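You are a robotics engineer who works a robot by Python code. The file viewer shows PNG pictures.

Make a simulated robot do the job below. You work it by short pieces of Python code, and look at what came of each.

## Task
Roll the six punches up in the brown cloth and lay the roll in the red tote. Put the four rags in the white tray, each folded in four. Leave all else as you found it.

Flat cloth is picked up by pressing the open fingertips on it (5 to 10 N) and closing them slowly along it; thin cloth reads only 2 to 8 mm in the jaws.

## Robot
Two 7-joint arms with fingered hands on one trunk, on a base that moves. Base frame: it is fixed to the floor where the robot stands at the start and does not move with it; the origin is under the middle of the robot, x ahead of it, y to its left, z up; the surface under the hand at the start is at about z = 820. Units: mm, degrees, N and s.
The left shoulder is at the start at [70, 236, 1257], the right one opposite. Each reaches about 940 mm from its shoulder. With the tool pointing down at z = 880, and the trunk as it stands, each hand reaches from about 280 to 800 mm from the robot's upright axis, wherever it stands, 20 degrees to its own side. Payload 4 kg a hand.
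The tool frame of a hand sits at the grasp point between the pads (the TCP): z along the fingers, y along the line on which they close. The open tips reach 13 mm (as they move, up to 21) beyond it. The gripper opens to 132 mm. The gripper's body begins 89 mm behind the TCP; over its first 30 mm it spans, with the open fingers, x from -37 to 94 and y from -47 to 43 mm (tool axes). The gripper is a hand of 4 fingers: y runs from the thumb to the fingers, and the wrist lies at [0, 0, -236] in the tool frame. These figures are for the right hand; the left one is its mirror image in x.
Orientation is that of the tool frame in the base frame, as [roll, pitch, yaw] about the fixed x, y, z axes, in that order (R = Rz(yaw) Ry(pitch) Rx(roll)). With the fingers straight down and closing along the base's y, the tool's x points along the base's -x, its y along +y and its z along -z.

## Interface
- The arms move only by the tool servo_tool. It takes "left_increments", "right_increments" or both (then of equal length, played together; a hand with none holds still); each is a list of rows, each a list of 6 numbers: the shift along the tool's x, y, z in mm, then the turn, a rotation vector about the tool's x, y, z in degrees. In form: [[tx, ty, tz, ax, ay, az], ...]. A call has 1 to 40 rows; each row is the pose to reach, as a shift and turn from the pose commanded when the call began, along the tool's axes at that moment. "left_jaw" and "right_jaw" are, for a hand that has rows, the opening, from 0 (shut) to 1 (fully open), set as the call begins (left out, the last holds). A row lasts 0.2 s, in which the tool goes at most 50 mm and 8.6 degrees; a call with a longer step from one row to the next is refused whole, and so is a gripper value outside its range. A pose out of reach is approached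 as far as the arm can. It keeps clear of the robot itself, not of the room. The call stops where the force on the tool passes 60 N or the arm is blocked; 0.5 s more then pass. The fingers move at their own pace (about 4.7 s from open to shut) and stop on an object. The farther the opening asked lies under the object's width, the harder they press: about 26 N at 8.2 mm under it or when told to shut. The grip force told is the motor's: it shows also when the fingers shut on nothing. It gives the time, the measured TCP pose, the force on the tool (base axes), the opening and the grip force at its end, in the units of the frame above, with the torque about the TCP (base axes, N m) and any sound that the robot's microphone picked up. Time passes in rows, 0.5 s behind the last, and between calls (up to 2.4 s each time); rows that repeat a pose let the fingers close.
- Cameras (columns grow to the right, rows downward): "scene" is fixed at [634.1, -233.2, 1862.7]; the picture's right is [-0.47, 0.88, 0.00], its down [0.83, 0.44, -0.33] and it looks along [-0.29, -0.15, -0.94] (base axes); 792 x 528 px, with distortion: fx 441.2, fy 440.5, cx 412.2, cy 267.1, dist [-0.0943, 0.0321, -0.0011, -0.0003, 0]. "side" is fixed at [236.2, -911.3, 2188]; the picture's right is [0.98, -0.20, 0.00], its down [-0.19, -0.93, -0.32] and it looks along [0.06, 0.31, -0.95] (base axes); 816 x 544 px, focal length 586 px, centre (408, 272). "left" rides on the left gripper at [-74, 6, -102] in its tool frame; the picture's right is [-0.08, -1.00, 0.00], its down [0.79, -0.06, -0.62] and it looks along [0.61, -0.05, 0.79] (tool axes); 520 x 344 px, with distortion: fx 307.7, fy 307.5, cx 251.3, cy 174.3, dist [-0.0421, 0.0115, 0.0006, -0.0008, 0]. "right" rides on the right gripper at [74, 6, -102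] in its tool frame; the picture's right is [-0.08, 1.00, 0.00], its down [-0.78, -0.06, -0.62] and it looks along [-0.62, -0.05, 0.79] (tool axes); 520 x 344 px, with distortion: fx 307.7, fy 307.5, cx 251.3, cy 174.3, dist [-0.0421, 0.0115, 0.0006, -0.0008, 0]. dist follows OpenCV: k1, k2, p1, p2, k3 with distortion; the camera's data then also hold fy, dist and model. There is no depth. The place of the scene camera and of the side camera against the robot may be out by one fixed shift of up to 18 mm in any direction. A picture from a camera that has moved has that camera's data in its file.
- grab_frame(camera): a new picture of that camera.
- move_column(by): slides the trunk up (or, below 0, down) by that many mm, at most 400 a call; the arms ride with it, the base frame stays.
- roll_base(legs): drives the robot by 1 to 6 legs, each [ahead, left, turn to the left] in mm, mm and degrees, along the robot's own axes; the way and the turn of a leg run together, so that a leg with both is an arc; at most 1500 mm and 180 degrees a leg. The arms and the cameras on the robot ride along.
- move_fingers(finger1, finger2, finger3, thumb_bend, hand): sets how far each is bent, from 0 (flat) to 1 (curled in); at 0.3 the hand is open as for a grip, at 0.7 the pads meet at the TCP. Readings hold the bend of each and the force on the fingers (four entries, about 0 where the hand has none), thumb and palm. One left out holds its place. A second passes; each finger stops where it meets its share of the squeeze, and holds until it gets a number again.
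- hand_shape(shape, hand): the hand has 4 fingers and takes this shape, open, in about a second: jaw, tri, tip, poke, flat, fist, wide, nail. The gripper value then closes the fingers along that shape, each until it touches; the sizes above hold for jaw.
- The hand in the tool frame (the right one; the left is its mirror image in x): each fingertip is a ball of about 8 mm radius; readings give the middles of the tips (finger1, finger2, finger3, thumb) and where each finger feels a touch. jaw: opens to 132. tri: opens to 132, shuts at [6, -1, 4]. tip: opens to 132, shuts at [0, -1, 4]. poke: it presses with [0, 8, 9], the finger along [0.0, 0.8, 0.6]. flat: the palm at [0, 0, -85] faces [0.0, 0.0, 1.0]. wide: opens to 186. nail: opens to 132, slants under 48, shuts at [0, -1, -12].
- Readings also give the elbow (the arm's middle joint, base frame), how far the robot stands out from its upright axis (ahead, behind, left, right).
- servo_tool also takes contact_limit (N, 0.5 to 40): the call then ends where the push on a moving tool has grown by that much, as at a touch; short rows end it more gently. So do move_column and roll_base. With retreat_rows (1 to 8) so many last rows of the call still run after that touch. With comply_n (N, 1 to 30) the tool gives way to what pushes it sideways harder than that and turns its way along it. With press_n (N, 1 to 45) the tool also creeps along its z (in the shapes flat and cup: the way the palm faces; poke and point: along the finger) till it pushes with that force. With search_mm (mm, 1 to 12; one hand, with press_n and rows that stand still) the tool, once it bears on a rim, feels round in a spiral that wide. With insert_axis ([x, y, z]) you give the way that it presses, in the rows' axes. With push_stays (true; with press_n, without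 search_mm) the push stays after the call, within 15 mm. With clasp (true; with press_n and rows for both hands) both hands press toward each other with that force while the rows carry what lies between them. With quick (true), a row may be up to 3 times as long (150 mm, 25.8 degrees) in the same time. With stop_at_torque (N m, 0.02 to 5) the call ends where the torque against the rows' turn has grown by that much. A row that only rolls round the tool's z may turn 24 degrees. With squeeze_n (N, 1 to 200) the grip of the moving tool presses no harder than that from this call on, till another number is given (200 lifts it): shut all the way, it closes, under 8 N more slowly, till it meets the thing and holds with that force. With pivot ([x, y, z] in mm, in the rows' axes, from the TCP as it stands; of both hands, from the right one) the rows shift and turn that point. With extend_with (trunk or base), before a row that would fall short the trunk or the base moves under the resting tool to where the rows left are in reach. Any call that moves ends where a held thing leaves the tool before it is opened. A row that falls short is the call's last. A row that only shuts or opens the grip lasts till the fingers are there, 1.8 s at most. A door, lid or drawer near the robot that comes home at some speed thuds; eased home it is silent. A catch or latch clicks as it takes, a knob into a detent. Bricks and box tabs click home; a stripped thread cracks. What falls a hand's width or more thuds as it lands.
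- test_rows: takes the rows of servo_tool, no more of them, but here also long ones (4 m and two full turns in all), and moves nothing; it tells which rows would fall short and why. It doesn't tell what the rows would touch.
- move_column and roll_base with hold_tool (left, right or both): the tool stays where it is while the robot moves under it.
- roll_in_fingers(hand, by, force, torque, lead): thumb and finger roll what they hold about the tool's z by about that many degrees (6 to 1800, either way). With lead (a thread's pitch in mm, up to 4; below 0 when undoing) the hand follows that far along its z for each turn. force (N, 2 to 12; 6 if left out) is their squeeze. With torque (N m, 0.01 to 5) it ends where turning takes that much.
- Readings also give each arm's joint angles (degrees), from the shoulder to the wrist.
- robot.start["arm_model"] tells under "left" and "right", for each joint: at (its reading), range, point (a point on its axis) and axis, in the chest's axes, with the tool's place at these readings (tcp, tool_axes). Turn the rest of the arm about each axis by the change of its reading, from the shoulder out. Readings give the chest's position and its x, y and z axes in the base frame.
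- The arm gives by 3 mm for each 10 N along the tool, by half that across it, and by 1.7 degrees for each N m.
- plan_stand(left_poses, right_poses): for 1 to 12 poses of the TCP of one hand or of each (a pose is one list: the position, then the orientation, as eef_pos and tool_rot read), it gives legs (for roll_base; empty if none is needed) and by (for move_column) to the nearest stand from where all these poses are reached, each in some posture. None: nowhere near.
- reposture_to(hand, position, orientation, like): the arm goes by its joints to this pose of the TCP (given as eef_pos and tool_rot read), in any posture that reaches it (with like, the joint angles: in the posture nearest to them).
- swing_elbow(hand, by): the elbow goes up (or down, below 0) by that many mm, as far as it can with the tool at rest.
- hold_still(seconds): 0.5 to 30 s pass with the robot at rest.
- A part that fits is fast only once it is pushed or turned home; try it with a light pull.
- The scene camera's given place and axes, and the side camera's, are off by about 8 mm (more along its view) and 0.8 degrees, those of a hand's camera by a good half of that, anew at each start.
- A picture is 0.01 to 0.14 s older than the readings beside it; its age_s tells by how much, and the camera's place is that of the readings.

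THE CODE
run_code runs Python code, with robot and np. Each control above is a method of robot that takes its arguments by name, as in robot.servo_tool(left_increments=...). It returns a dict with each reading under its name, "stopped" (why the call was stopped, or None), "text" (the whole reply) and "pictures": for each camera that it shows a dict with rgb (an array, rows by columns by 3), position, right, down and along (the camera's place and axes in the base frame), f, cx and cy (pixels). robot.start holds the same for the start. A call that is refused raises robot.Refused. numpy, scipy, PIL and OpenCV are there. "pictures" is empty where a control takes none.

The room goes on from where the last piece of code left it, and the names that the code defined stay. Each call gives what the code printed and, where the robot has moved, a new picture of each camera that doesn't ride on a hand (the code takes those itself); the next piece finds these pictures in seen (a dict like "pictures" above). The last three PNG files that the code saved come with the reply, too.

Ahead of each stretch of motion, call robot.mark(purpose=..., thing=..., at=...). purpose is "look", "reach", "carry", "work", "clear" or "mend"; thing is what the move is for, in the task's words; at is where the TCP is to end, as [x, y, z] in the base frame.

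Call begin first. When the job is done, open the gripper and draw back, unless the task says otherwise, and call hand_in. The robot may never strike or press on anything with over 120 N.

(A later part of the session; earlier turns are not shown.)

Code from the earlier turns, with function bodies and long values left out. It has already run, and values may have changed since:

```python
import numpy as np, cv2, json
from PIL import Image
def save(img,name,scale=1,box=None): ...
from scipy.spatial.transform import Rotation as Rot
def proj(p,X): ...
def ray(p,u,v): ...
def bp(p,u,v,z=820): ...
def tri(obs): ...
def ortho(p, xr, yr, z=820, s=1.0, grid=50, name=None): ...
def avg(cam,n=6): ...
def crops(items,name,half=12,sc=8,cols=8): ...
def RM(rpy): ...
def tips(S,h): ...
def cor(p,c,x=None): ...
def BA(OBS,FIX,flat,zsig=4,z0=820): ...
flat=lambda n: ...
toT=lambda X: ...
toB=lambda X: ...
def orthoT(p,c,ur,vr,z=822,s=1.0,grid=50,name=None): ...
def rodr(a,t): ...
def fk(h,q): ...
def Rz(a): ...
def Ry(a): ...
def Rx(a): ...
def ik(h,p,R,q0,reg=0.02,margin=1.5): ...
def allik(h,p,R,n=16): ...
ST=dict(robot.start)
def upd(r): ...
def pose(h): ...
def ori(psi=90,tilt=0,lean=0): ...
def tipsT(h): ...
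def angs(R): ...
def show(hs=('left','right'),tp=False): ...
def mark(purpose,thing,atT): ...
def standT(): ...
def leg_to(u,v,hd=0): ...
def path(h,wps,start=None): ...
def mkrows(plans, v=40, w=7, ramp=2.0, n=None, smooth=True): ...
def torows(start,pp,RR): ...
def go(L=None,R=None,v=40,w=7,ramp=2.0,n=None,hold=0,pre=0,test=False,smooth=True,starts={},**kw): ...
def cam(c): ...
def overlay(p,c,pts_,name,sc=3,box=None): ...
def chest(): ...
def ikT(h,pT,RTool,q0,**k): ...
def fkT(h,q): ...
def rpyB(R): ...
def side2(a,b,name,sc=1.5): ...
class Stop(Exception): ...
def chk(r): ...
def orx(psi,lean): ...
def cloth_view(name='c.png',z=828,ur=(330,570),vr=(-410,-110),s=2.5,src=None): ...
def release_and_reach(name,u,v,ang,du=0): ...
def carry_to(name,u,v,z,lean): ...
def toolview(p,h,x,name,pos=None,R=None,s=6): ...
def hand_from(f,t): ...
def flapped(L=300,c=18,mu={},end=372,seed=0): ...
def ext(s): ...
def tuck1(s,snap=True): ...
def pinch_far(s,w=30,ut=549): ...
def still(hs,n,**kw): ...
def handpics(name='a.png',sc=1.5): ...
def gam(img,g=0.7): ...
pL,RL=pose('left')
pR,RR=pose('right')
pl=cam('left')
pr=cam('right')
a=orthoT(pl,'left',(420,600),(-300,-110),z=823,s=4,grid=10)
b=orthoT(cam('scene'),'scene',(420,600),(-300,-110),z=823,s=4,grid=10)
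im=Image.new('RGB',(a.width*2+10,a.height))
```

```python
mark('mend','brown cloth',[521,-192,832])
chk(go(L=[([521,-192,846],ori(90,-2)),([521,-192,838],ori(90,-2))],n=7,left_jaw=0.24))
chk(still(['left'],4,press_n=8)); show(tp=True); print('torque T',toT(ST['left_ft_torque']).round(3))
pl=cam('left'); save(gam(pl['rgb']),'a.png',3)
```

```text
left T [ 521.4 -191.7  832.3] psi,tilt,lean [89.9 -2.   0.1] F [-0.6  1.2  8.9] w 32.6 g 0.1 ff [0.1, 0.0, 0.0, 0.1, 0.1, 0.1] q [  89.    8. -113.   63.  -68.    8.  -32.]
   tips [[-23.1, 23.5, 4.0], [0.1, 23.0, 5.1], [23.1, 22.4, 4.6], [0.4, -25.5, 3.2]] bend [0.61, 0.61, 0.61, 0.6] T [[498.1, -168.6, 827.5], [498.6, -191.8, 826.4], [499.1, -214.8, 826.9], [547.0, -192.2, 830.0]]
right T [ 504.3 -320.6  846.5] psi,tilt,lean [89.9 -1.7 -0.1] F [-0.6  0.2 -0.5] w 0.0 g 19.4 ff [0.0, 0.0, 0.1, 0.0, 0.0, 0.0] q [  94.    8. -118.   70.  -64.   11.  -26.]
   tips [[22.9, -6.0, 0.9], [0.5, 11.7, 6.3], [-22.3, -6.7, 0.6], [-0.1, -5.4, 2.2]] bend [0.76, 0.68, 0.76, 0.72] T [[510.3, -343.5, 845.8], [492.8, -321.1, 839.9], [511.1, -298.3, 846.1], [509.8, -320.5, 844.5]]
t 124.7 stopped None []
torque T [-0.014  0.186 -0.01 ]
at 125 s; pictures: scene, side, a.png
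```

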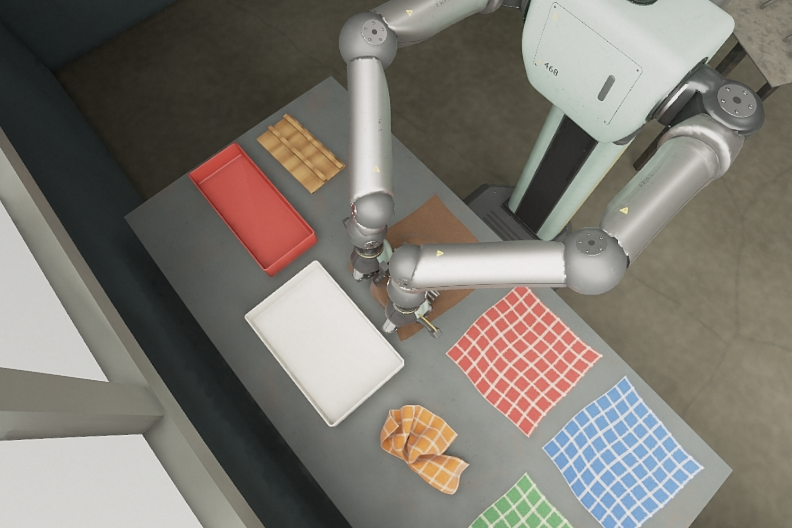

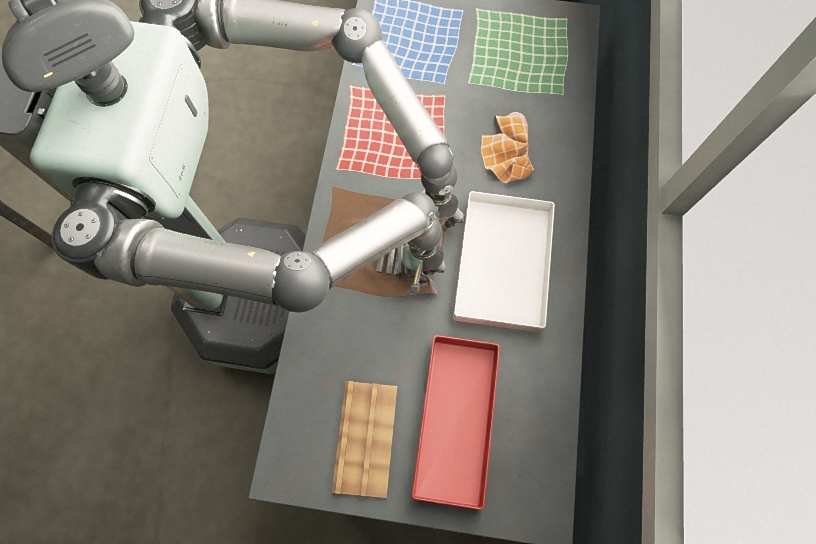

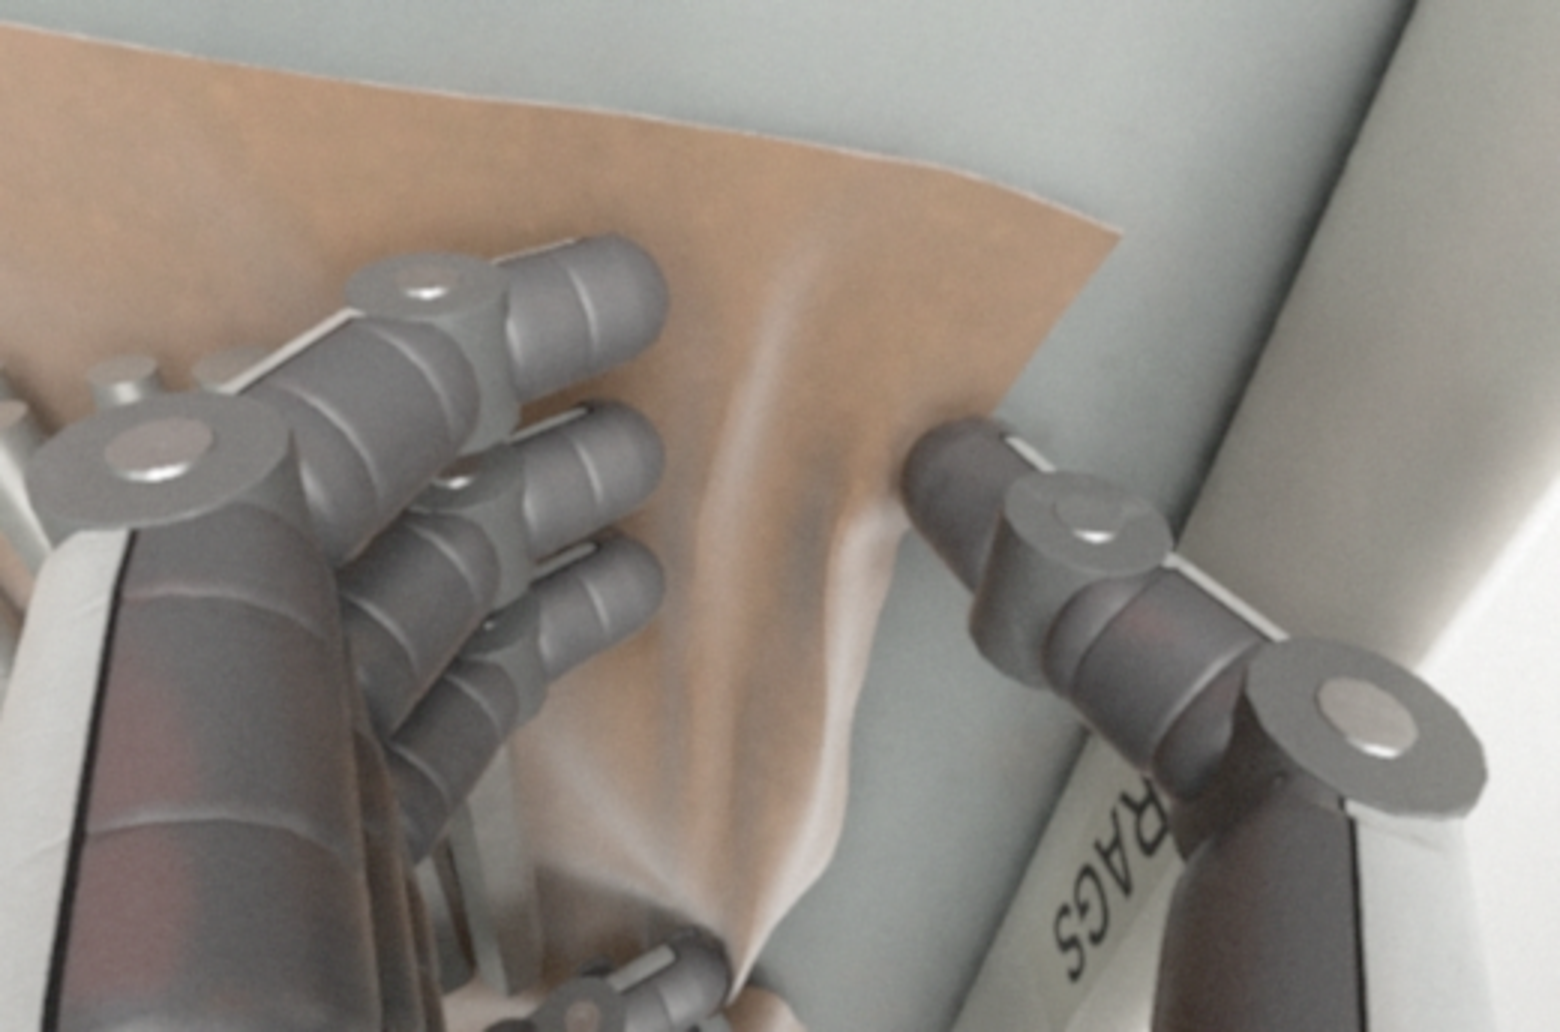

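```python
def tiltrow(h,dt):
    _,R=pose(h); return np.degrees(Rot.from_matrix(R.T@Ry(dt)@R).as_rotvec())
def bal(h):
    F=toT(ST[h+'_force']); t=toT(ST[h+'_ft_torque']); 
    return np.array([-(t[1]+0.013*F[0])/max(F[2],1),(t[0]-0.013*F[1])/max(F[2],1)])*1000
rv=list(tiltrow('left',0.8))
chk(upd(robot.servo_tool(left_increments=[[0,0,0]+rv]*3,press_n=9))); show(['left'],True); print('centre of push',bal('left').round(1))
rows=[[0,2.2*min(i+1,6),0,0,0,0] for i in range(8)]
r=chk(upd(robot.servo_tool(left_increments=rows,left_jaw=0,press_n=9,squeeze_n=12))); show(tp=True); print('centre of push',bal('left').round(1))
pl=cam('left'); save(gam(pl['rgb']),'a.png',3)
```

```text
left T [ 521.8 -191.7  832.6] psi,tilt,lean [90.  -1.3  0.3] F [ 0.4 -0.2  8.1] w 32.0 g 0.1 ff [0.1, 0.0, 0.1, 0.0, 0.0, 0.1] q [  89.    7. -114.   62.  -68.    9.  -33.]
   tips [[-23.1, 24.4, 4.7], [1.1, 24.3, 4.8], [23.1, 22.4, 4.6], [0.4, -25.5, 3.2]] bend [0.61, 0.61, 0.61, 0.6] T [[497.5, -168.6, 827.5], [497.6, -192.8, 827.2], [499.5, -214.8, 827.4], [547.3, -192.1, 830.0]]
t 125.8 stopped None []
centre of push [-22.   -2.2]
left T [ 508.2 -192.1  832. ] psi,tilt,lean [89.9 -1.6  0.4] F [-1.  -0.2 10. ] w 0.0 g 6.2 ff [0.1, 0.0, 0.0, 0.1, 0.0, 0.0] q [  89.    9. -113.   67.  -68.    6.  -31.]
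   tips [[-23.1, 0.1, 5.1], [0.0, 6.1, 4.6], [23.0, 2.6, 4.1], [-0.2, -12.0, 3.9]] bend [0.72, 0.71, 0.72, 0.69] T [[508.3, -169.0, 827.1], [502.2, -192.1, 827.2], [505.7, -215.1, 827.7], [520.3, -191.9, 828.4]]
right T [ 504.1 -320.9  846.9] psi,tilt,lean [89.9 -1.8 -0.1] F [-0.7  0.4 -0.6] w 0.0 g 19.7 ff [0.1, 0.0, 0.0, 0.0, 0.1, 0.0] q [  94.    8. -118.   70.  -64.   11.  -26.]
   tips [[22.9, -6.0, 0.9], [0.5, 11.7, 6.3], [-22.3, -6.7, 0.6], [-0.1, -5.4, 2.2]] bend [0.76, 0.68, 0.76, 0.72] T [[510.1, -343.8, 846.2], [492.6, -321.4, 840.2], [510.9, -298.6, 846.5], [509.6, -320.8, 844.9]]
t 127.9 stopped None []
centre of push [ 0.7 -1.1]
at 128 s; pictures: scene, side, a.png
```

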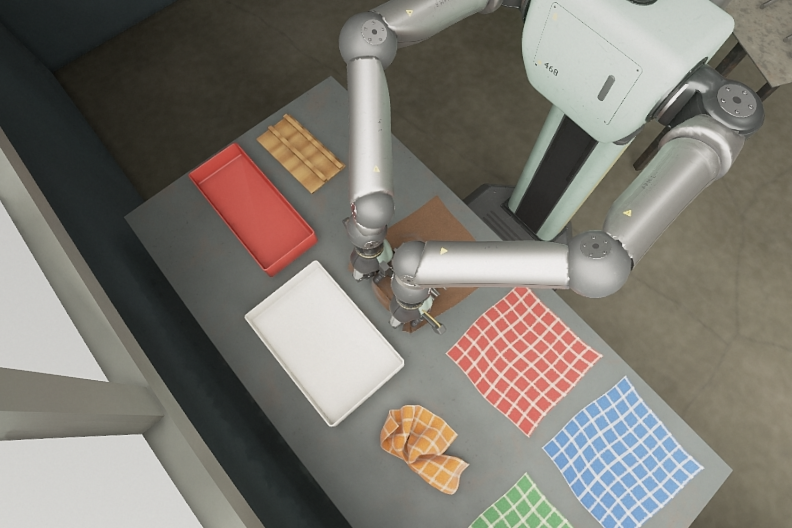

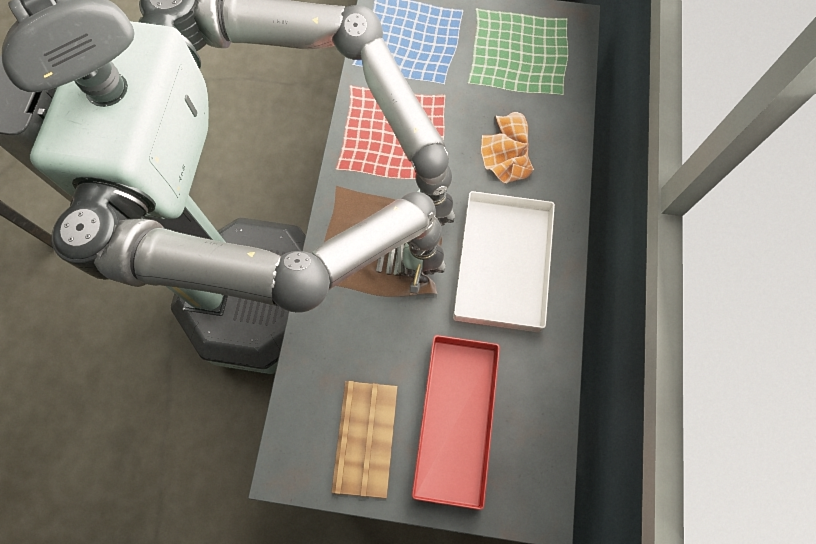

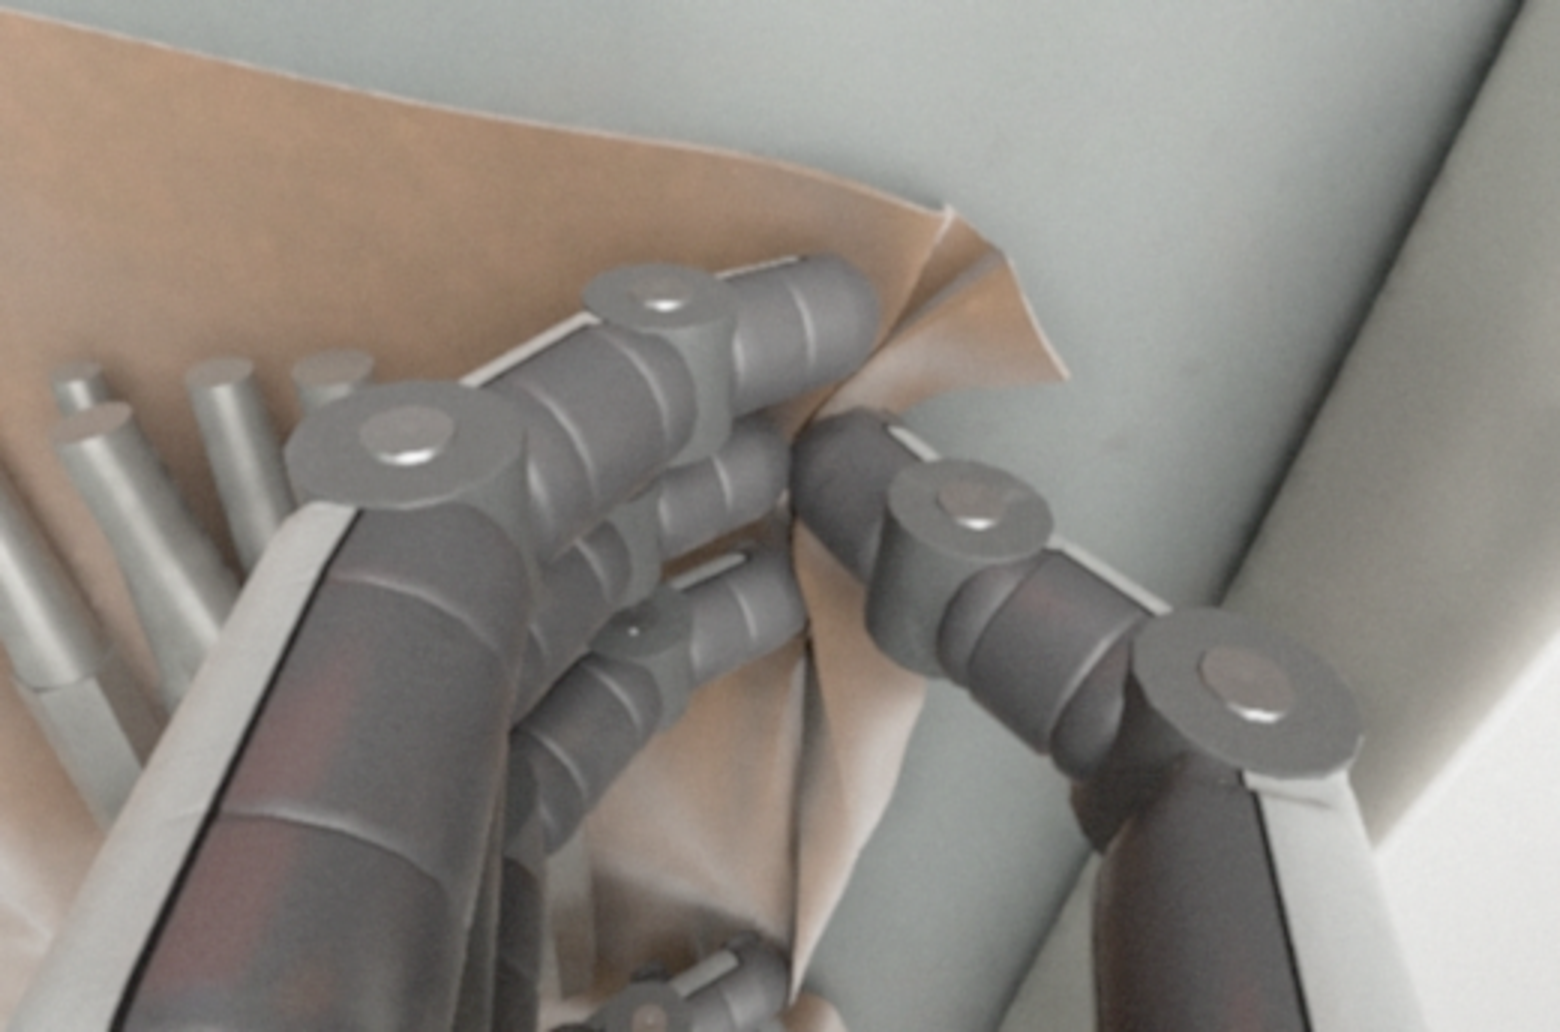

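```python
mark('work','brown cloth',[494,-255,860])
chk(go(L=[([506,-191,842],ori(90,-2)),([494,-184,860],ori(90,-8))],R=[([503,-321,849],ori(90,-2)),([493,-323,860],ori(90,-8))],v=6,ramp=1)); show(tp=True)
pl=cam('left'); pr=cam('right')
save(gam(pl['rgb']),'a.png',3); save(gam(pr['rgb']),'b.png',3)
```

```text
left T [ 494.3 -183.4  856.5] psi,tilt,lean [89.9 -8.1 -0.2] F [0.3 0.  0.3] w 0.0 g 12.1 ff [0.0, 0.1, 0.0, 0.0, 0.1, 0.0] q [  92.   17. -110.   83.  -67.   -3.  -23.]
   tips [[-23.1, -5.7, 2.2], [-0.7, 7.7, 7.4], [22.6, -3.2, 3.0], [-0.5, -3.0, 0.6]] bend [0.75, 0.69, 0.75, 0.74] T [[500.3, -160.3, 855.0], [487.8, -182.7, 848.1], [497.9, -206.0, 854.1], [497.4, -182.9, 856.3]]
right T [ 493.4 -322.5  860. ] psi,tilt,lean [90.  -8.2  0.1] F [-0.3  0.1 -0.6] w 0.0 g 19.9 ff [0.0, 0.0, 0.0, 0.1, 0.0, 0.0] q [  96.   13. -117.   83.  -62.    1.  -19.]
   tips [[23.0, -5.8, -0.4], [0.5, 11.7, 6.3], [-22.3, -6.7, 0.6], [-0.1, -5.4, 2.2]] bend [0.76, 0.68, 0.76, 0.72] T [[499.1, -345.5, 861.2], [482.7, -323.0, 852.1], [500.1, -300.2, 860.4], [499.1, -322.4, 858.6]]
t 130.2 stopped None []
at 130 s; pictures: scene, side, a.png, b.png
```

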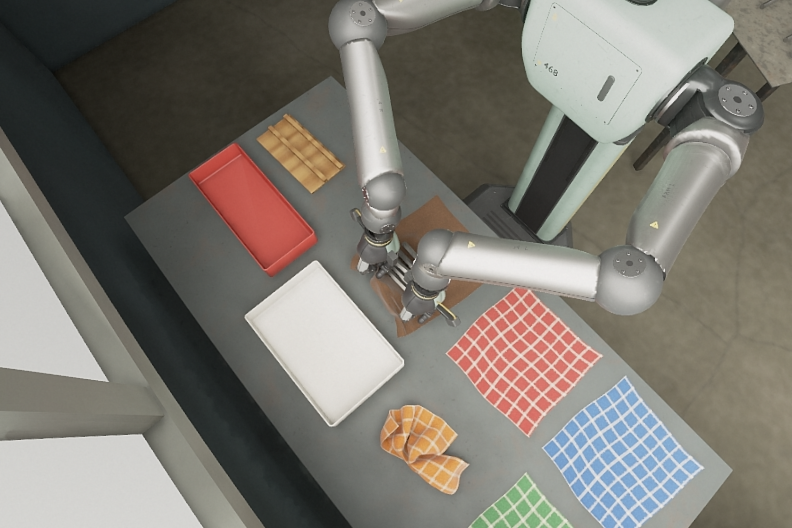

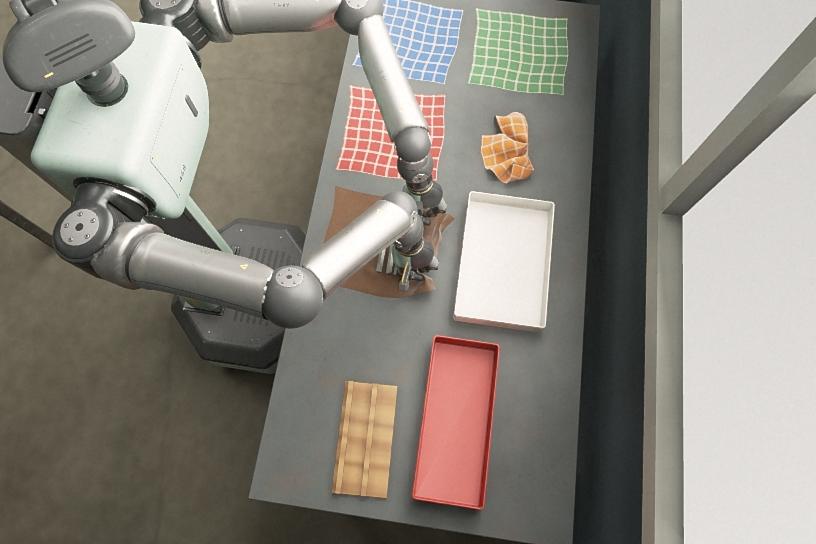

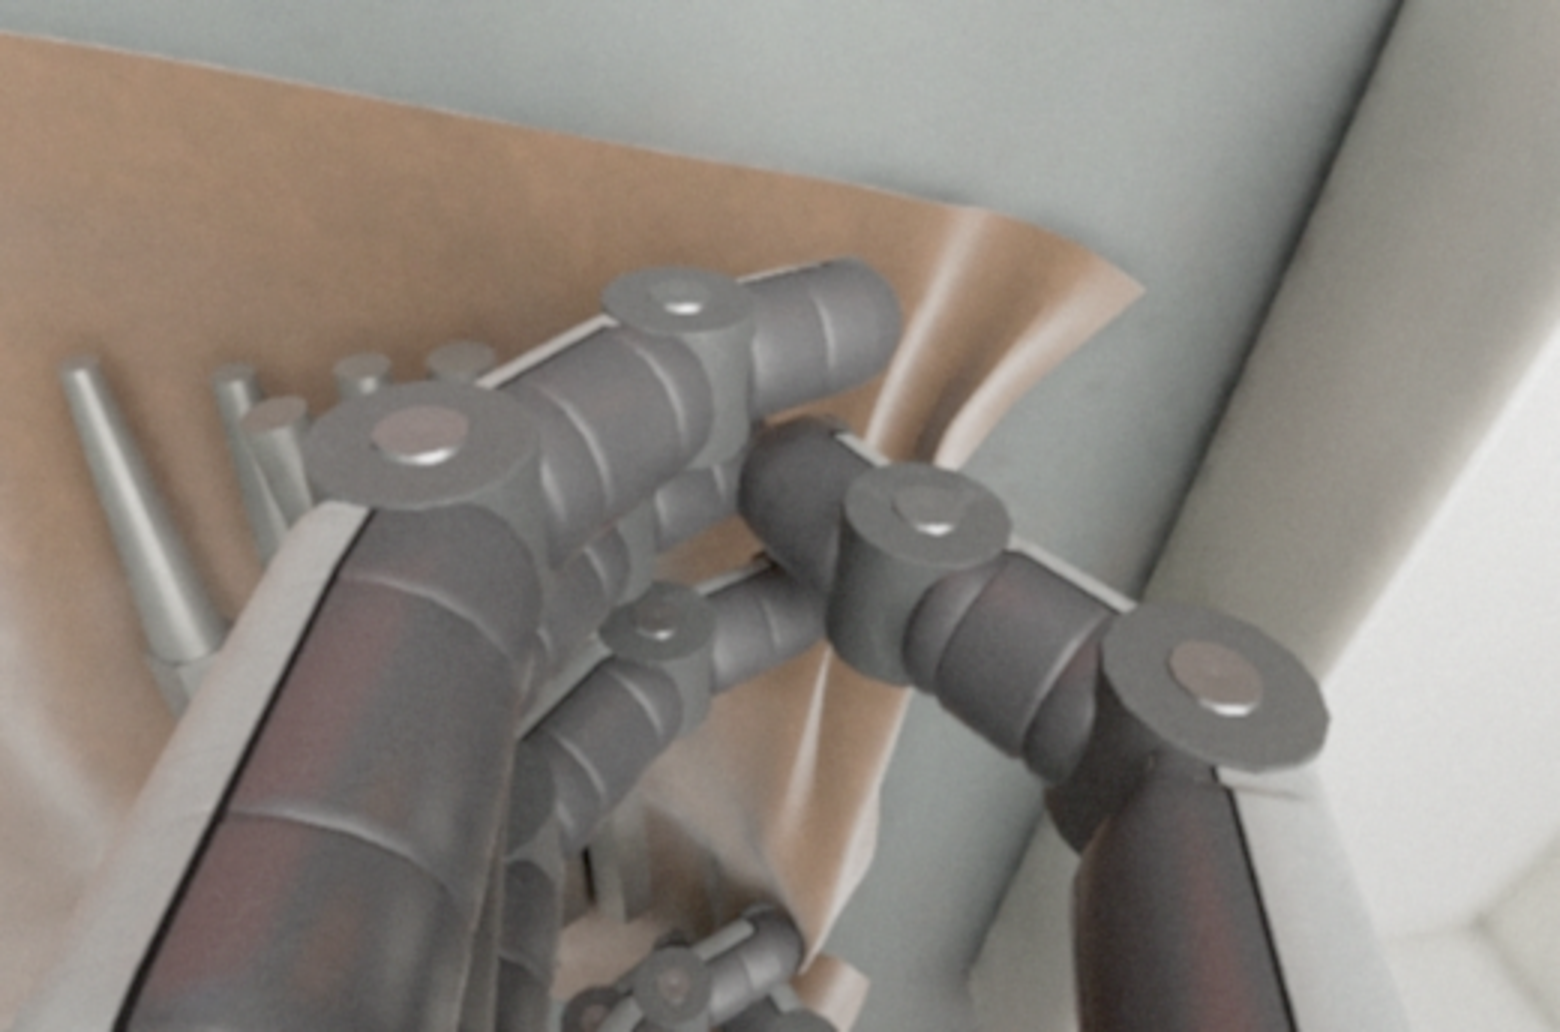

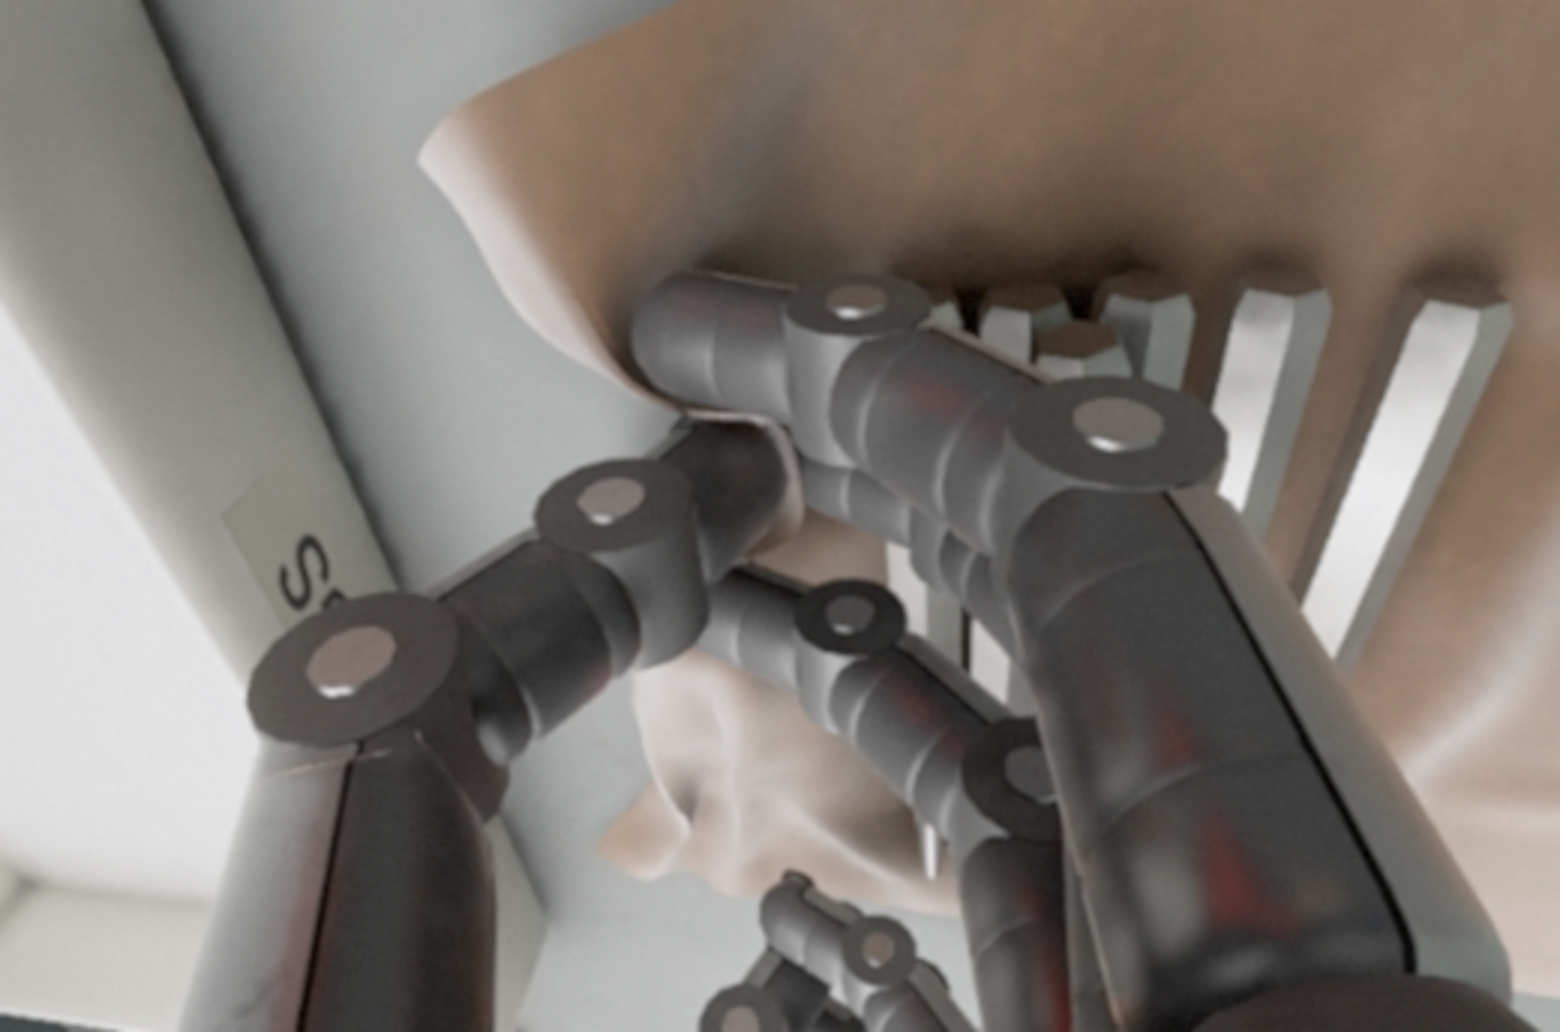

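```python
a=orthoT(pl,'left',(380,600),(-330,-110),z=824,s=3.5,grid=10); b=orthoT(cam('side'),'side',(380,600),(-330,-110),z=824,s=3.5,grid=10)
im=Image.new('RGB',(a.width*2+10,a.height)); im.paste(a,(0,0)); im.paste(b,(a.width+10,0)); im.save('a.png')
a=orthoT(pr,'right',(380,600),(-330,-110),z=824,s=3.5,grid=10); b=orthoT(cam('scene'),'scene',(380,600),(-330,-110),z=824,s=3.5,grid=10)
im=Image.new('RGB',(a.width*2+10,a.height)); im.paste(a,(0,0)); im.paste(b,(a.width+10,0)); im.save('b.png')
```

```text
at 130 s; pictures: a.png, b.png
```

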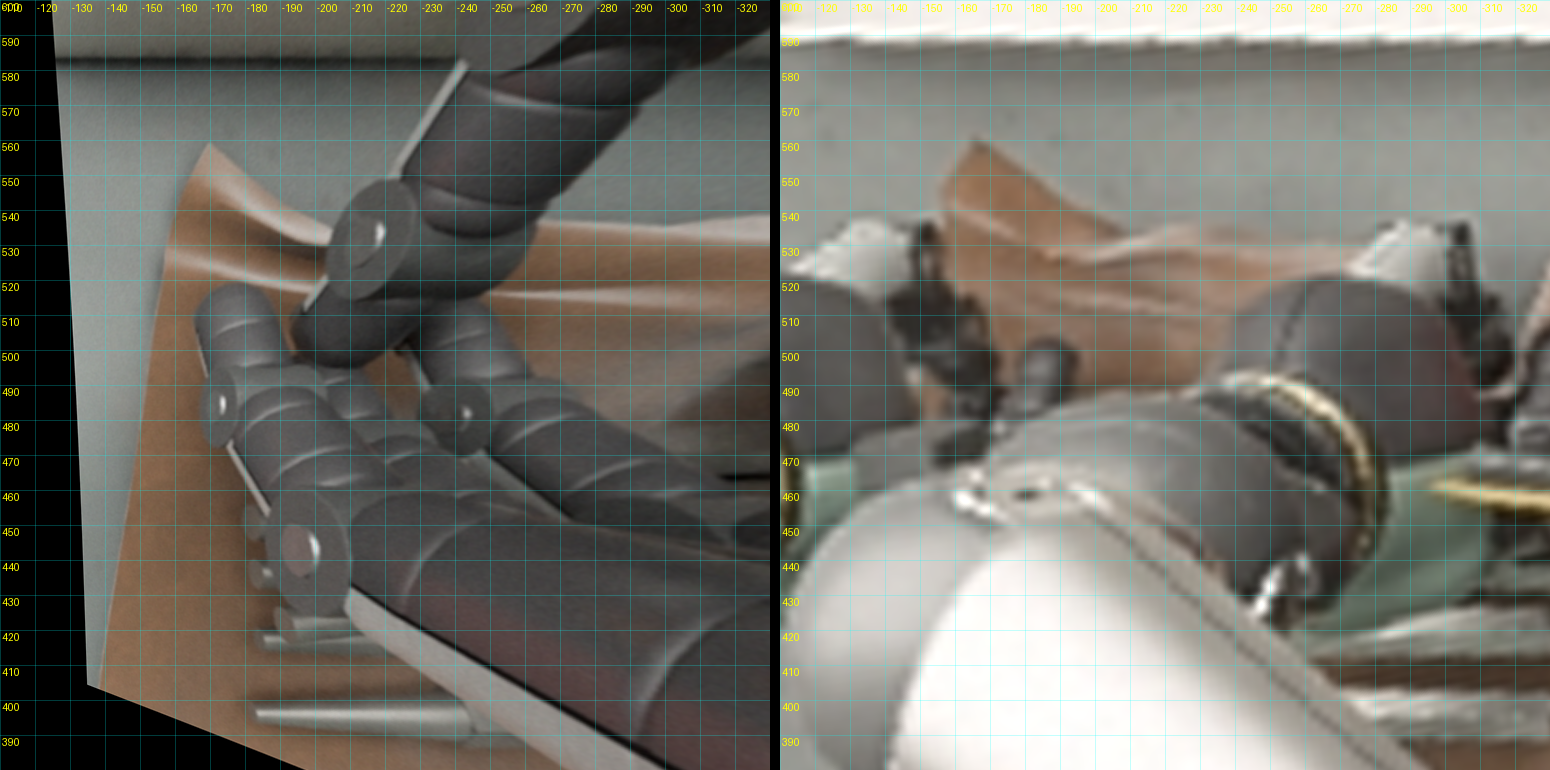

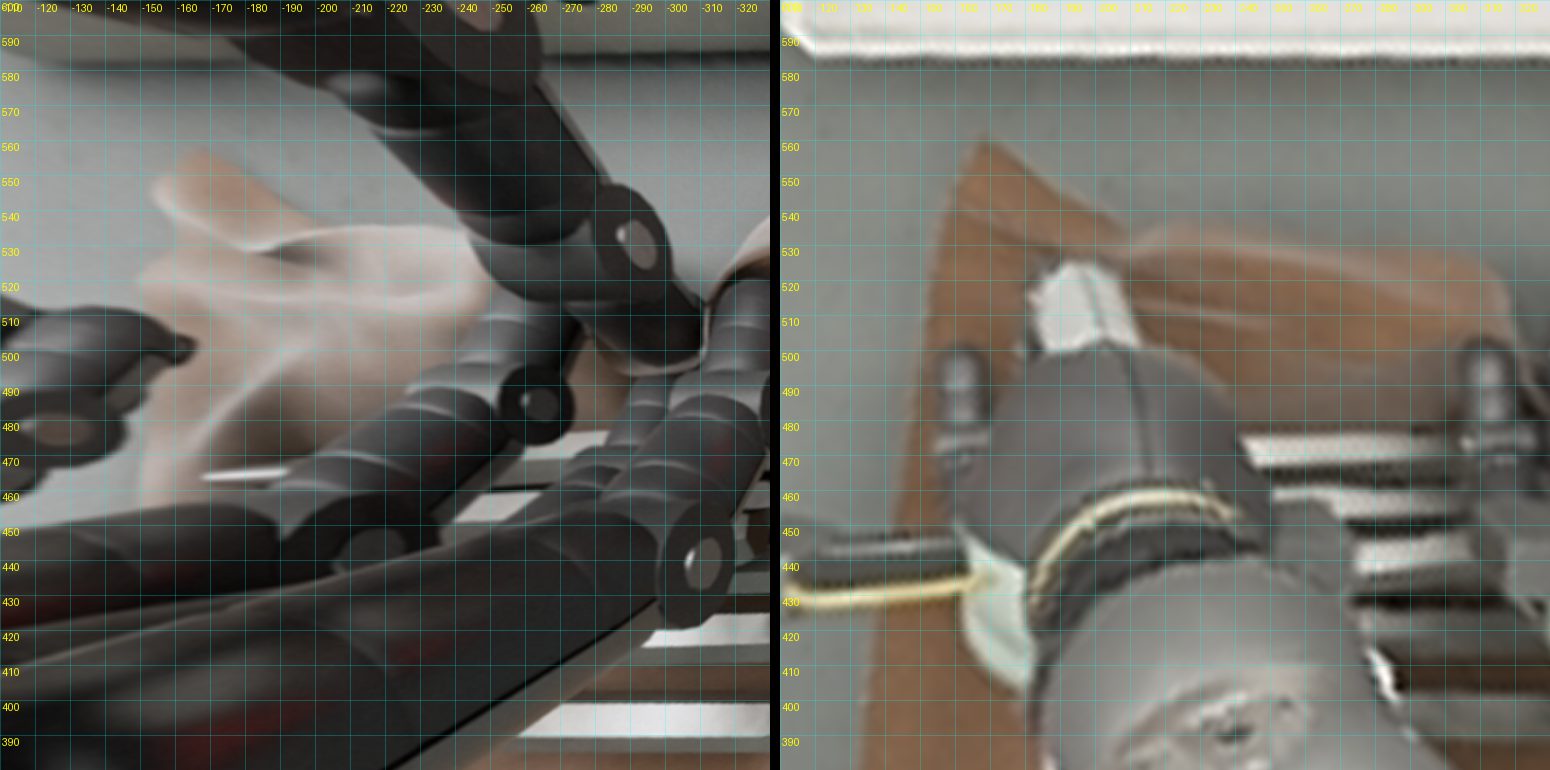

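```python
mark('work','brown cloth',[472,-322,888])
chk(go(L=[([505,-195,885],ori(90,-8))],R=[([484,-322,875],ori(90,-10)),([472,-322,888],ori(90,-12))],v=6,ramp=1.5,left_jaw=0.36)); show(tp=True)
pl=cam('left'); pr=cam('right')
save(gam(pl['rgb']),'a.png',2.5); save(gam(pr['rgb']),'b.png',2.5); cloth_view(ur=(330,600),z=835)
```

```text
Traceback (most recent call last):
  File "code44", line 3, in <module>
    chk(go(L=[([505,-195,885],ori(90,-8))],R=[([484,-322,875],ori(90,-10)),([472,-322,888],ori(90,-12))],v=6,ramp=1.5,left_jaw=0.36)); show(tp=True)
        ~~^^^^^^^^^^^^^^^^^^^^^^^^^^^^^^^^^^^^^^^^^^^^^^^^^^^^^^^^^^^^^^^^^^^^^^^^^^^^^^^^^^^^^^^^^^^^^^^^^^^^^^^^^^^^^^^^^^^^^^^^^^
  File "code10", line 60, in go
    tr=mkrows(plans,v,w,ramp,n,smooth); args={}
  File "code10", line 48, in mkrows
    pp=PchipInterpolator(s,Ps)(ss) if smooth and m>2 else np.stack([np.interp(ss,s,Ps[:,k]) for k in range(3)],1)
                                                                    ~~~~~~~~~^^^^^^^^^^^^^^
ValueError: fp and xp are not of the same length.
at 130 s; pictures: none, as the robot has not moved
```

```python
chk(go(L=[([499,-189,872],ori(90,-8)),([505,-195,885],ori(90,-8))],R=[([484,-322,875],ori(90,-10)),([472,-322,888],ori(90,-12))],v=6,ramp=1.5,left_jaw=0.36)); show(tp=True)
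pl=cam('left'); pr=cam('right')
save(gam(pl['rgb']),'a.png',2.5); save(gam(pr['rgb']),'b.png',2.5); cloth_view(ur=(330,600),z=835)
```

```text
left T [ 504.6 -195.1  884.5] psi,tilt,lean [89.9 -7.6  0.1] F [ 0.1 -0.1  0.1] w 47.3 g 0.0 ff [0.0, 0.1, 0.0, 0.0, 0.0, 0.0] q [  94.   14. -109.   80.  -70.   -0.  -24.]
   tips [[-22.8, 31.8, 6.4], [0.2, 32.0, 5.7], [22.5, 31.0, 6.4], [-0.3, -32.7, 3.0]] bend [0.56, 0.56, 0.56, 0.56] T [[474.0, -172.2, 874.0], [473.7, -195.2, 874.6], [474.7, -217.5, 874.0], [537.4, -194.9, 885.9]]
right T [ 471.7 -321.2  887.3] psi,tilt,lean [ 90.  -11.9  -0.3] F [ 0.  0. -1.] w 0.0 g 19.7 ff [0.0, 0.1, 0.0, 0.0, 0.0, 0.0] q [  99.   16. -115.   94.  -65.   -4.  -13.]
   tips [[23.0, -5.8, -0.4], [0.5, 11.7, 6.3], [-24.0, -9.9, -0.1], [-0.1, -4.6, 1.7]] bend [0.76, 0.68, 0.77, 0.72] T [[477.3, -344.2, 889.0], [461.5, -321.8, 878.7], [481.4, -297.2, 889.3], [476.5, -321.1, 886.6]]
t 132.7 stopped None []
at 133 s; pictures: scene, side, a.png, b.png, c.png
```

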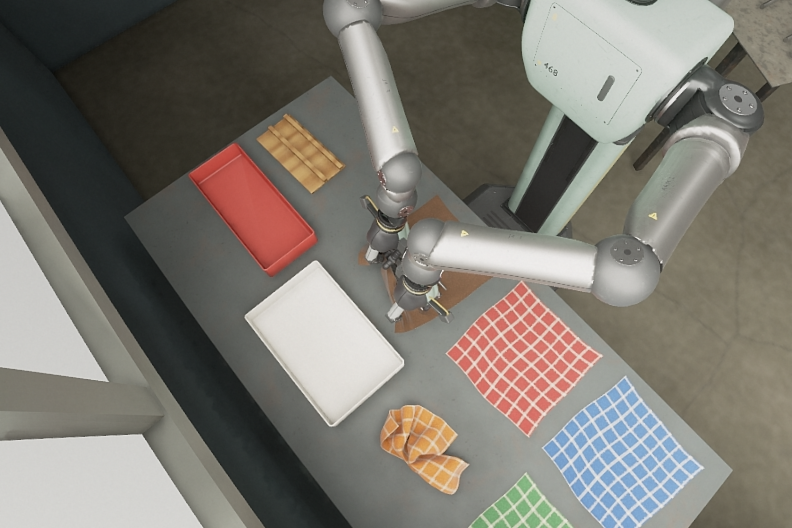

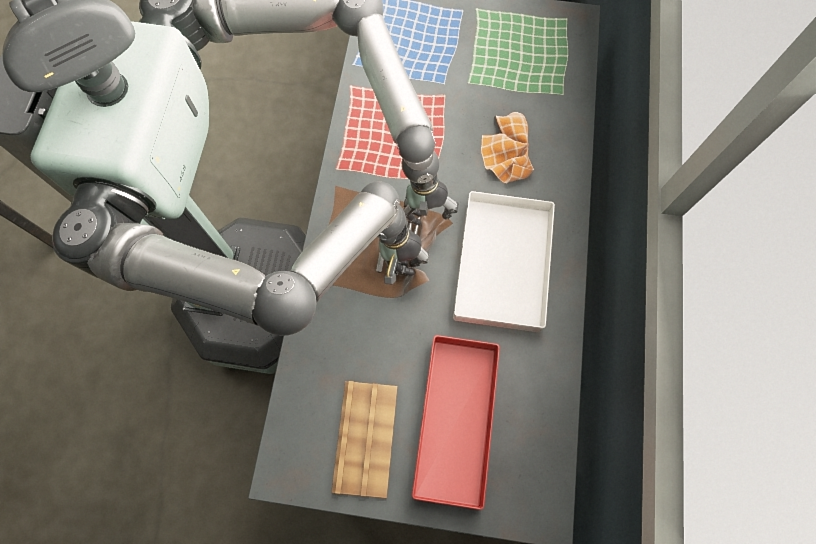

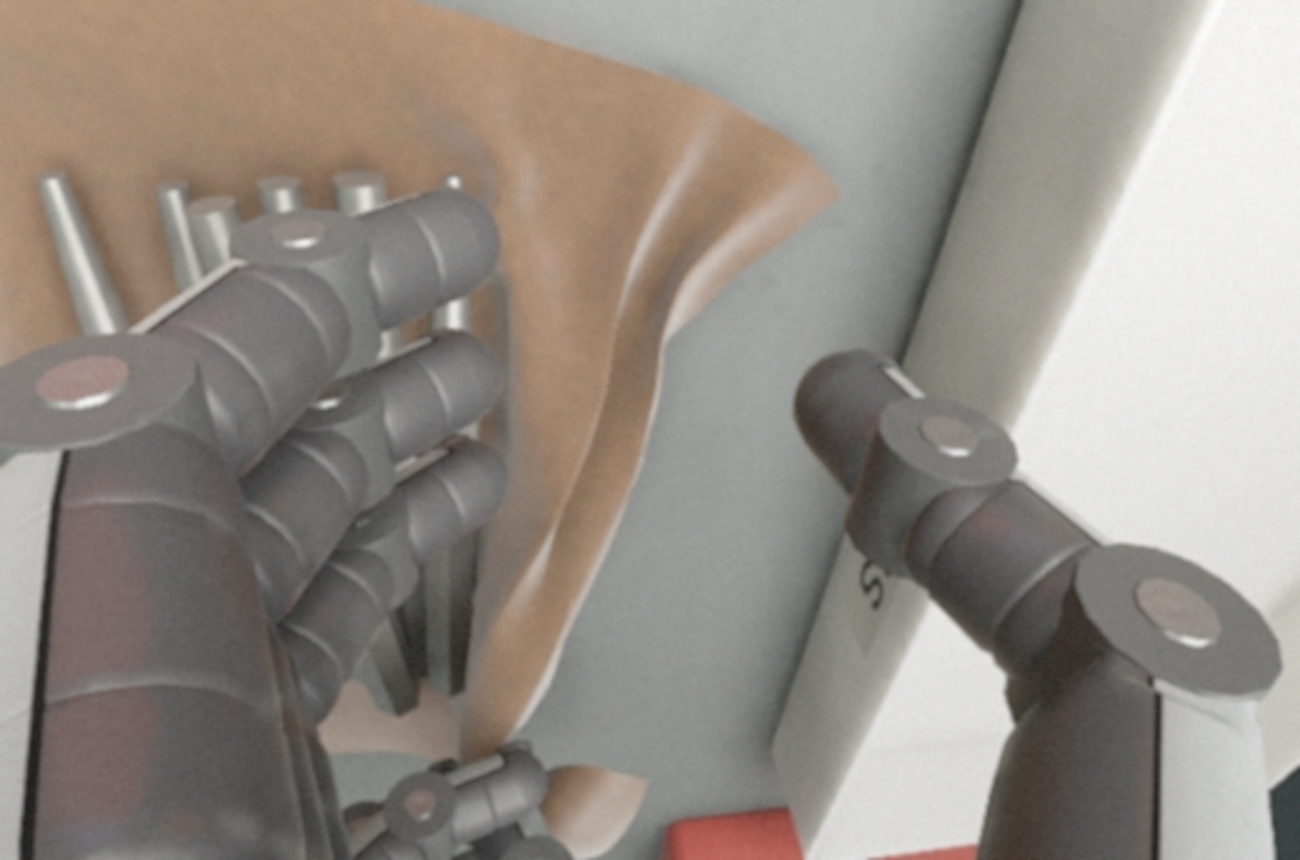

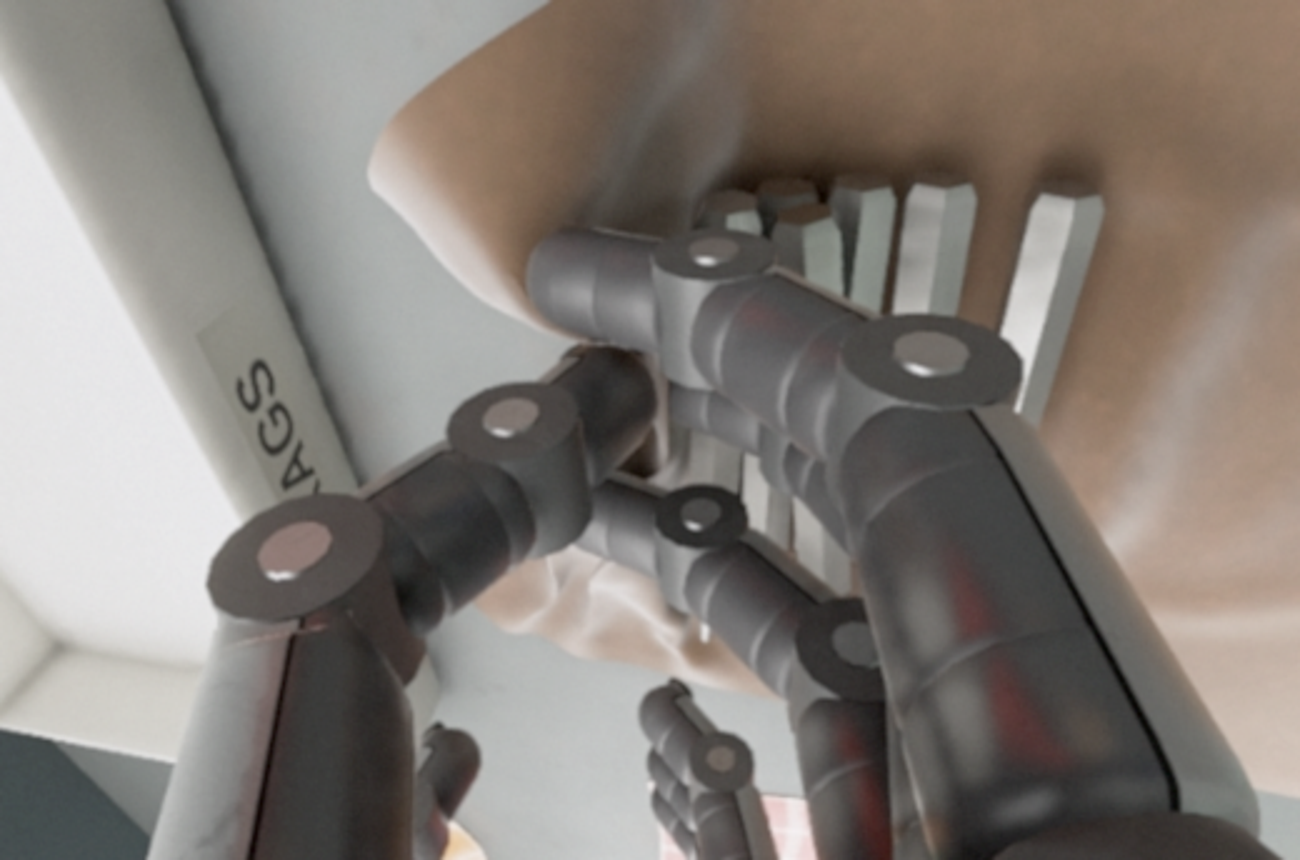

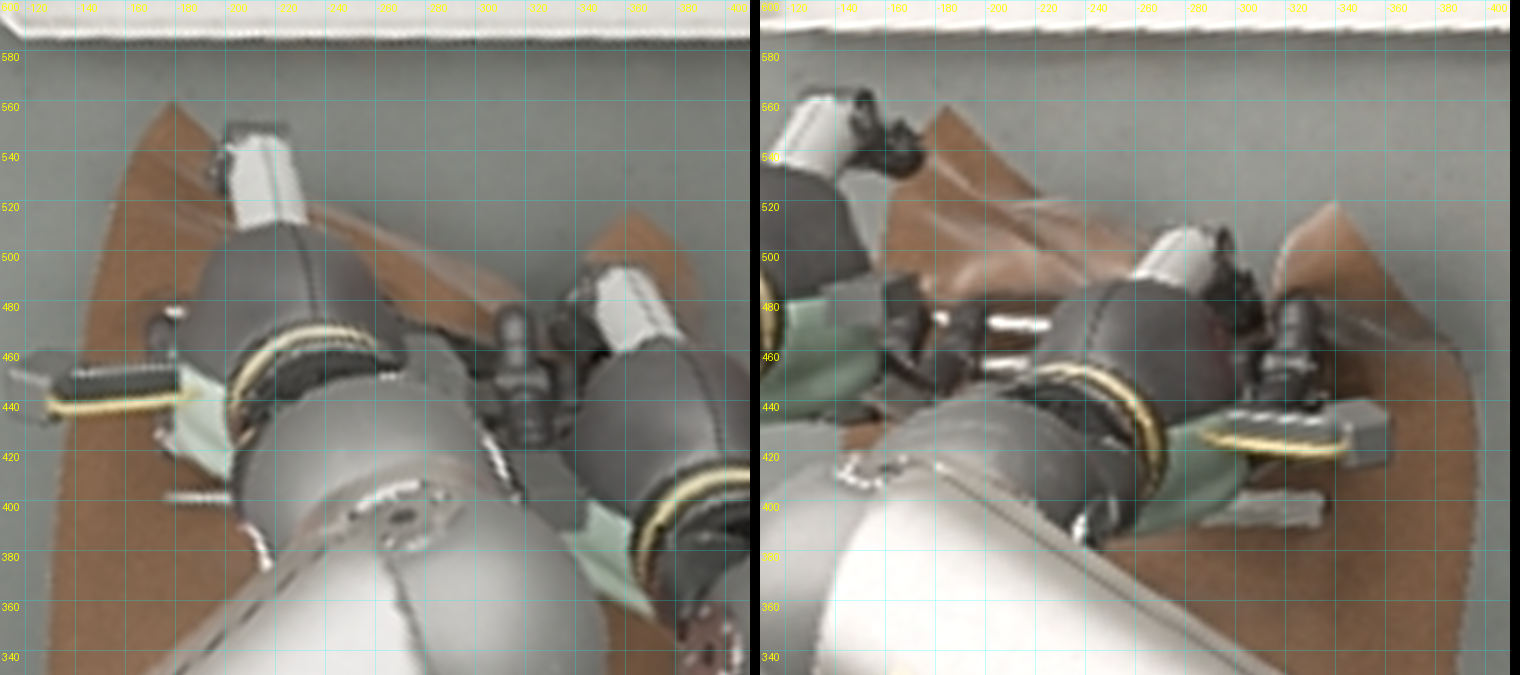

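```python
mark('mend','brown cloth',[518,-180,833])
chk(go(L=[([518,-181,862],ori(90,-1)),([518,-180,838],ori(90,0))],v=[14,10]))
chk(still(['left'],4,press_n=9)); show(['left'],True); b=bal('left'); print('centre of push',b.round(1))
pl=cam('left'); save(gam(pl['rgb']),'a.png',2.5)
```

```text
left T [ 518.6 -180.   831.7] psi,tilt,lean [90.2  0.3 -0.2] F [-0.7  0.4  8.6] w 47.6 g 0.0 ff [0.0, 0.0, 0.0, 0.0, 0.0, 0.1] q [  89.    9. -112.   62.  -69.   10.  -35.]
   tips [[-22.2, 32.6, 4.8], [0.2, 32.0, 5.7], [22.7, 30.7, 5.1], [-0.3, -32.7, 3.0]] bend [0.56, 0.56, 0.56, 0.56] T [[485.9, -157.9, 827.0], [486.6, -180.3, 826.2], [488.0, -202.8, 826.8], [551.3, -179.6, 828.5]]
t 136.0 stopped None []
centre of push [-30.1   6.8]
at 136 s; pictures: scene, side, a.png
```

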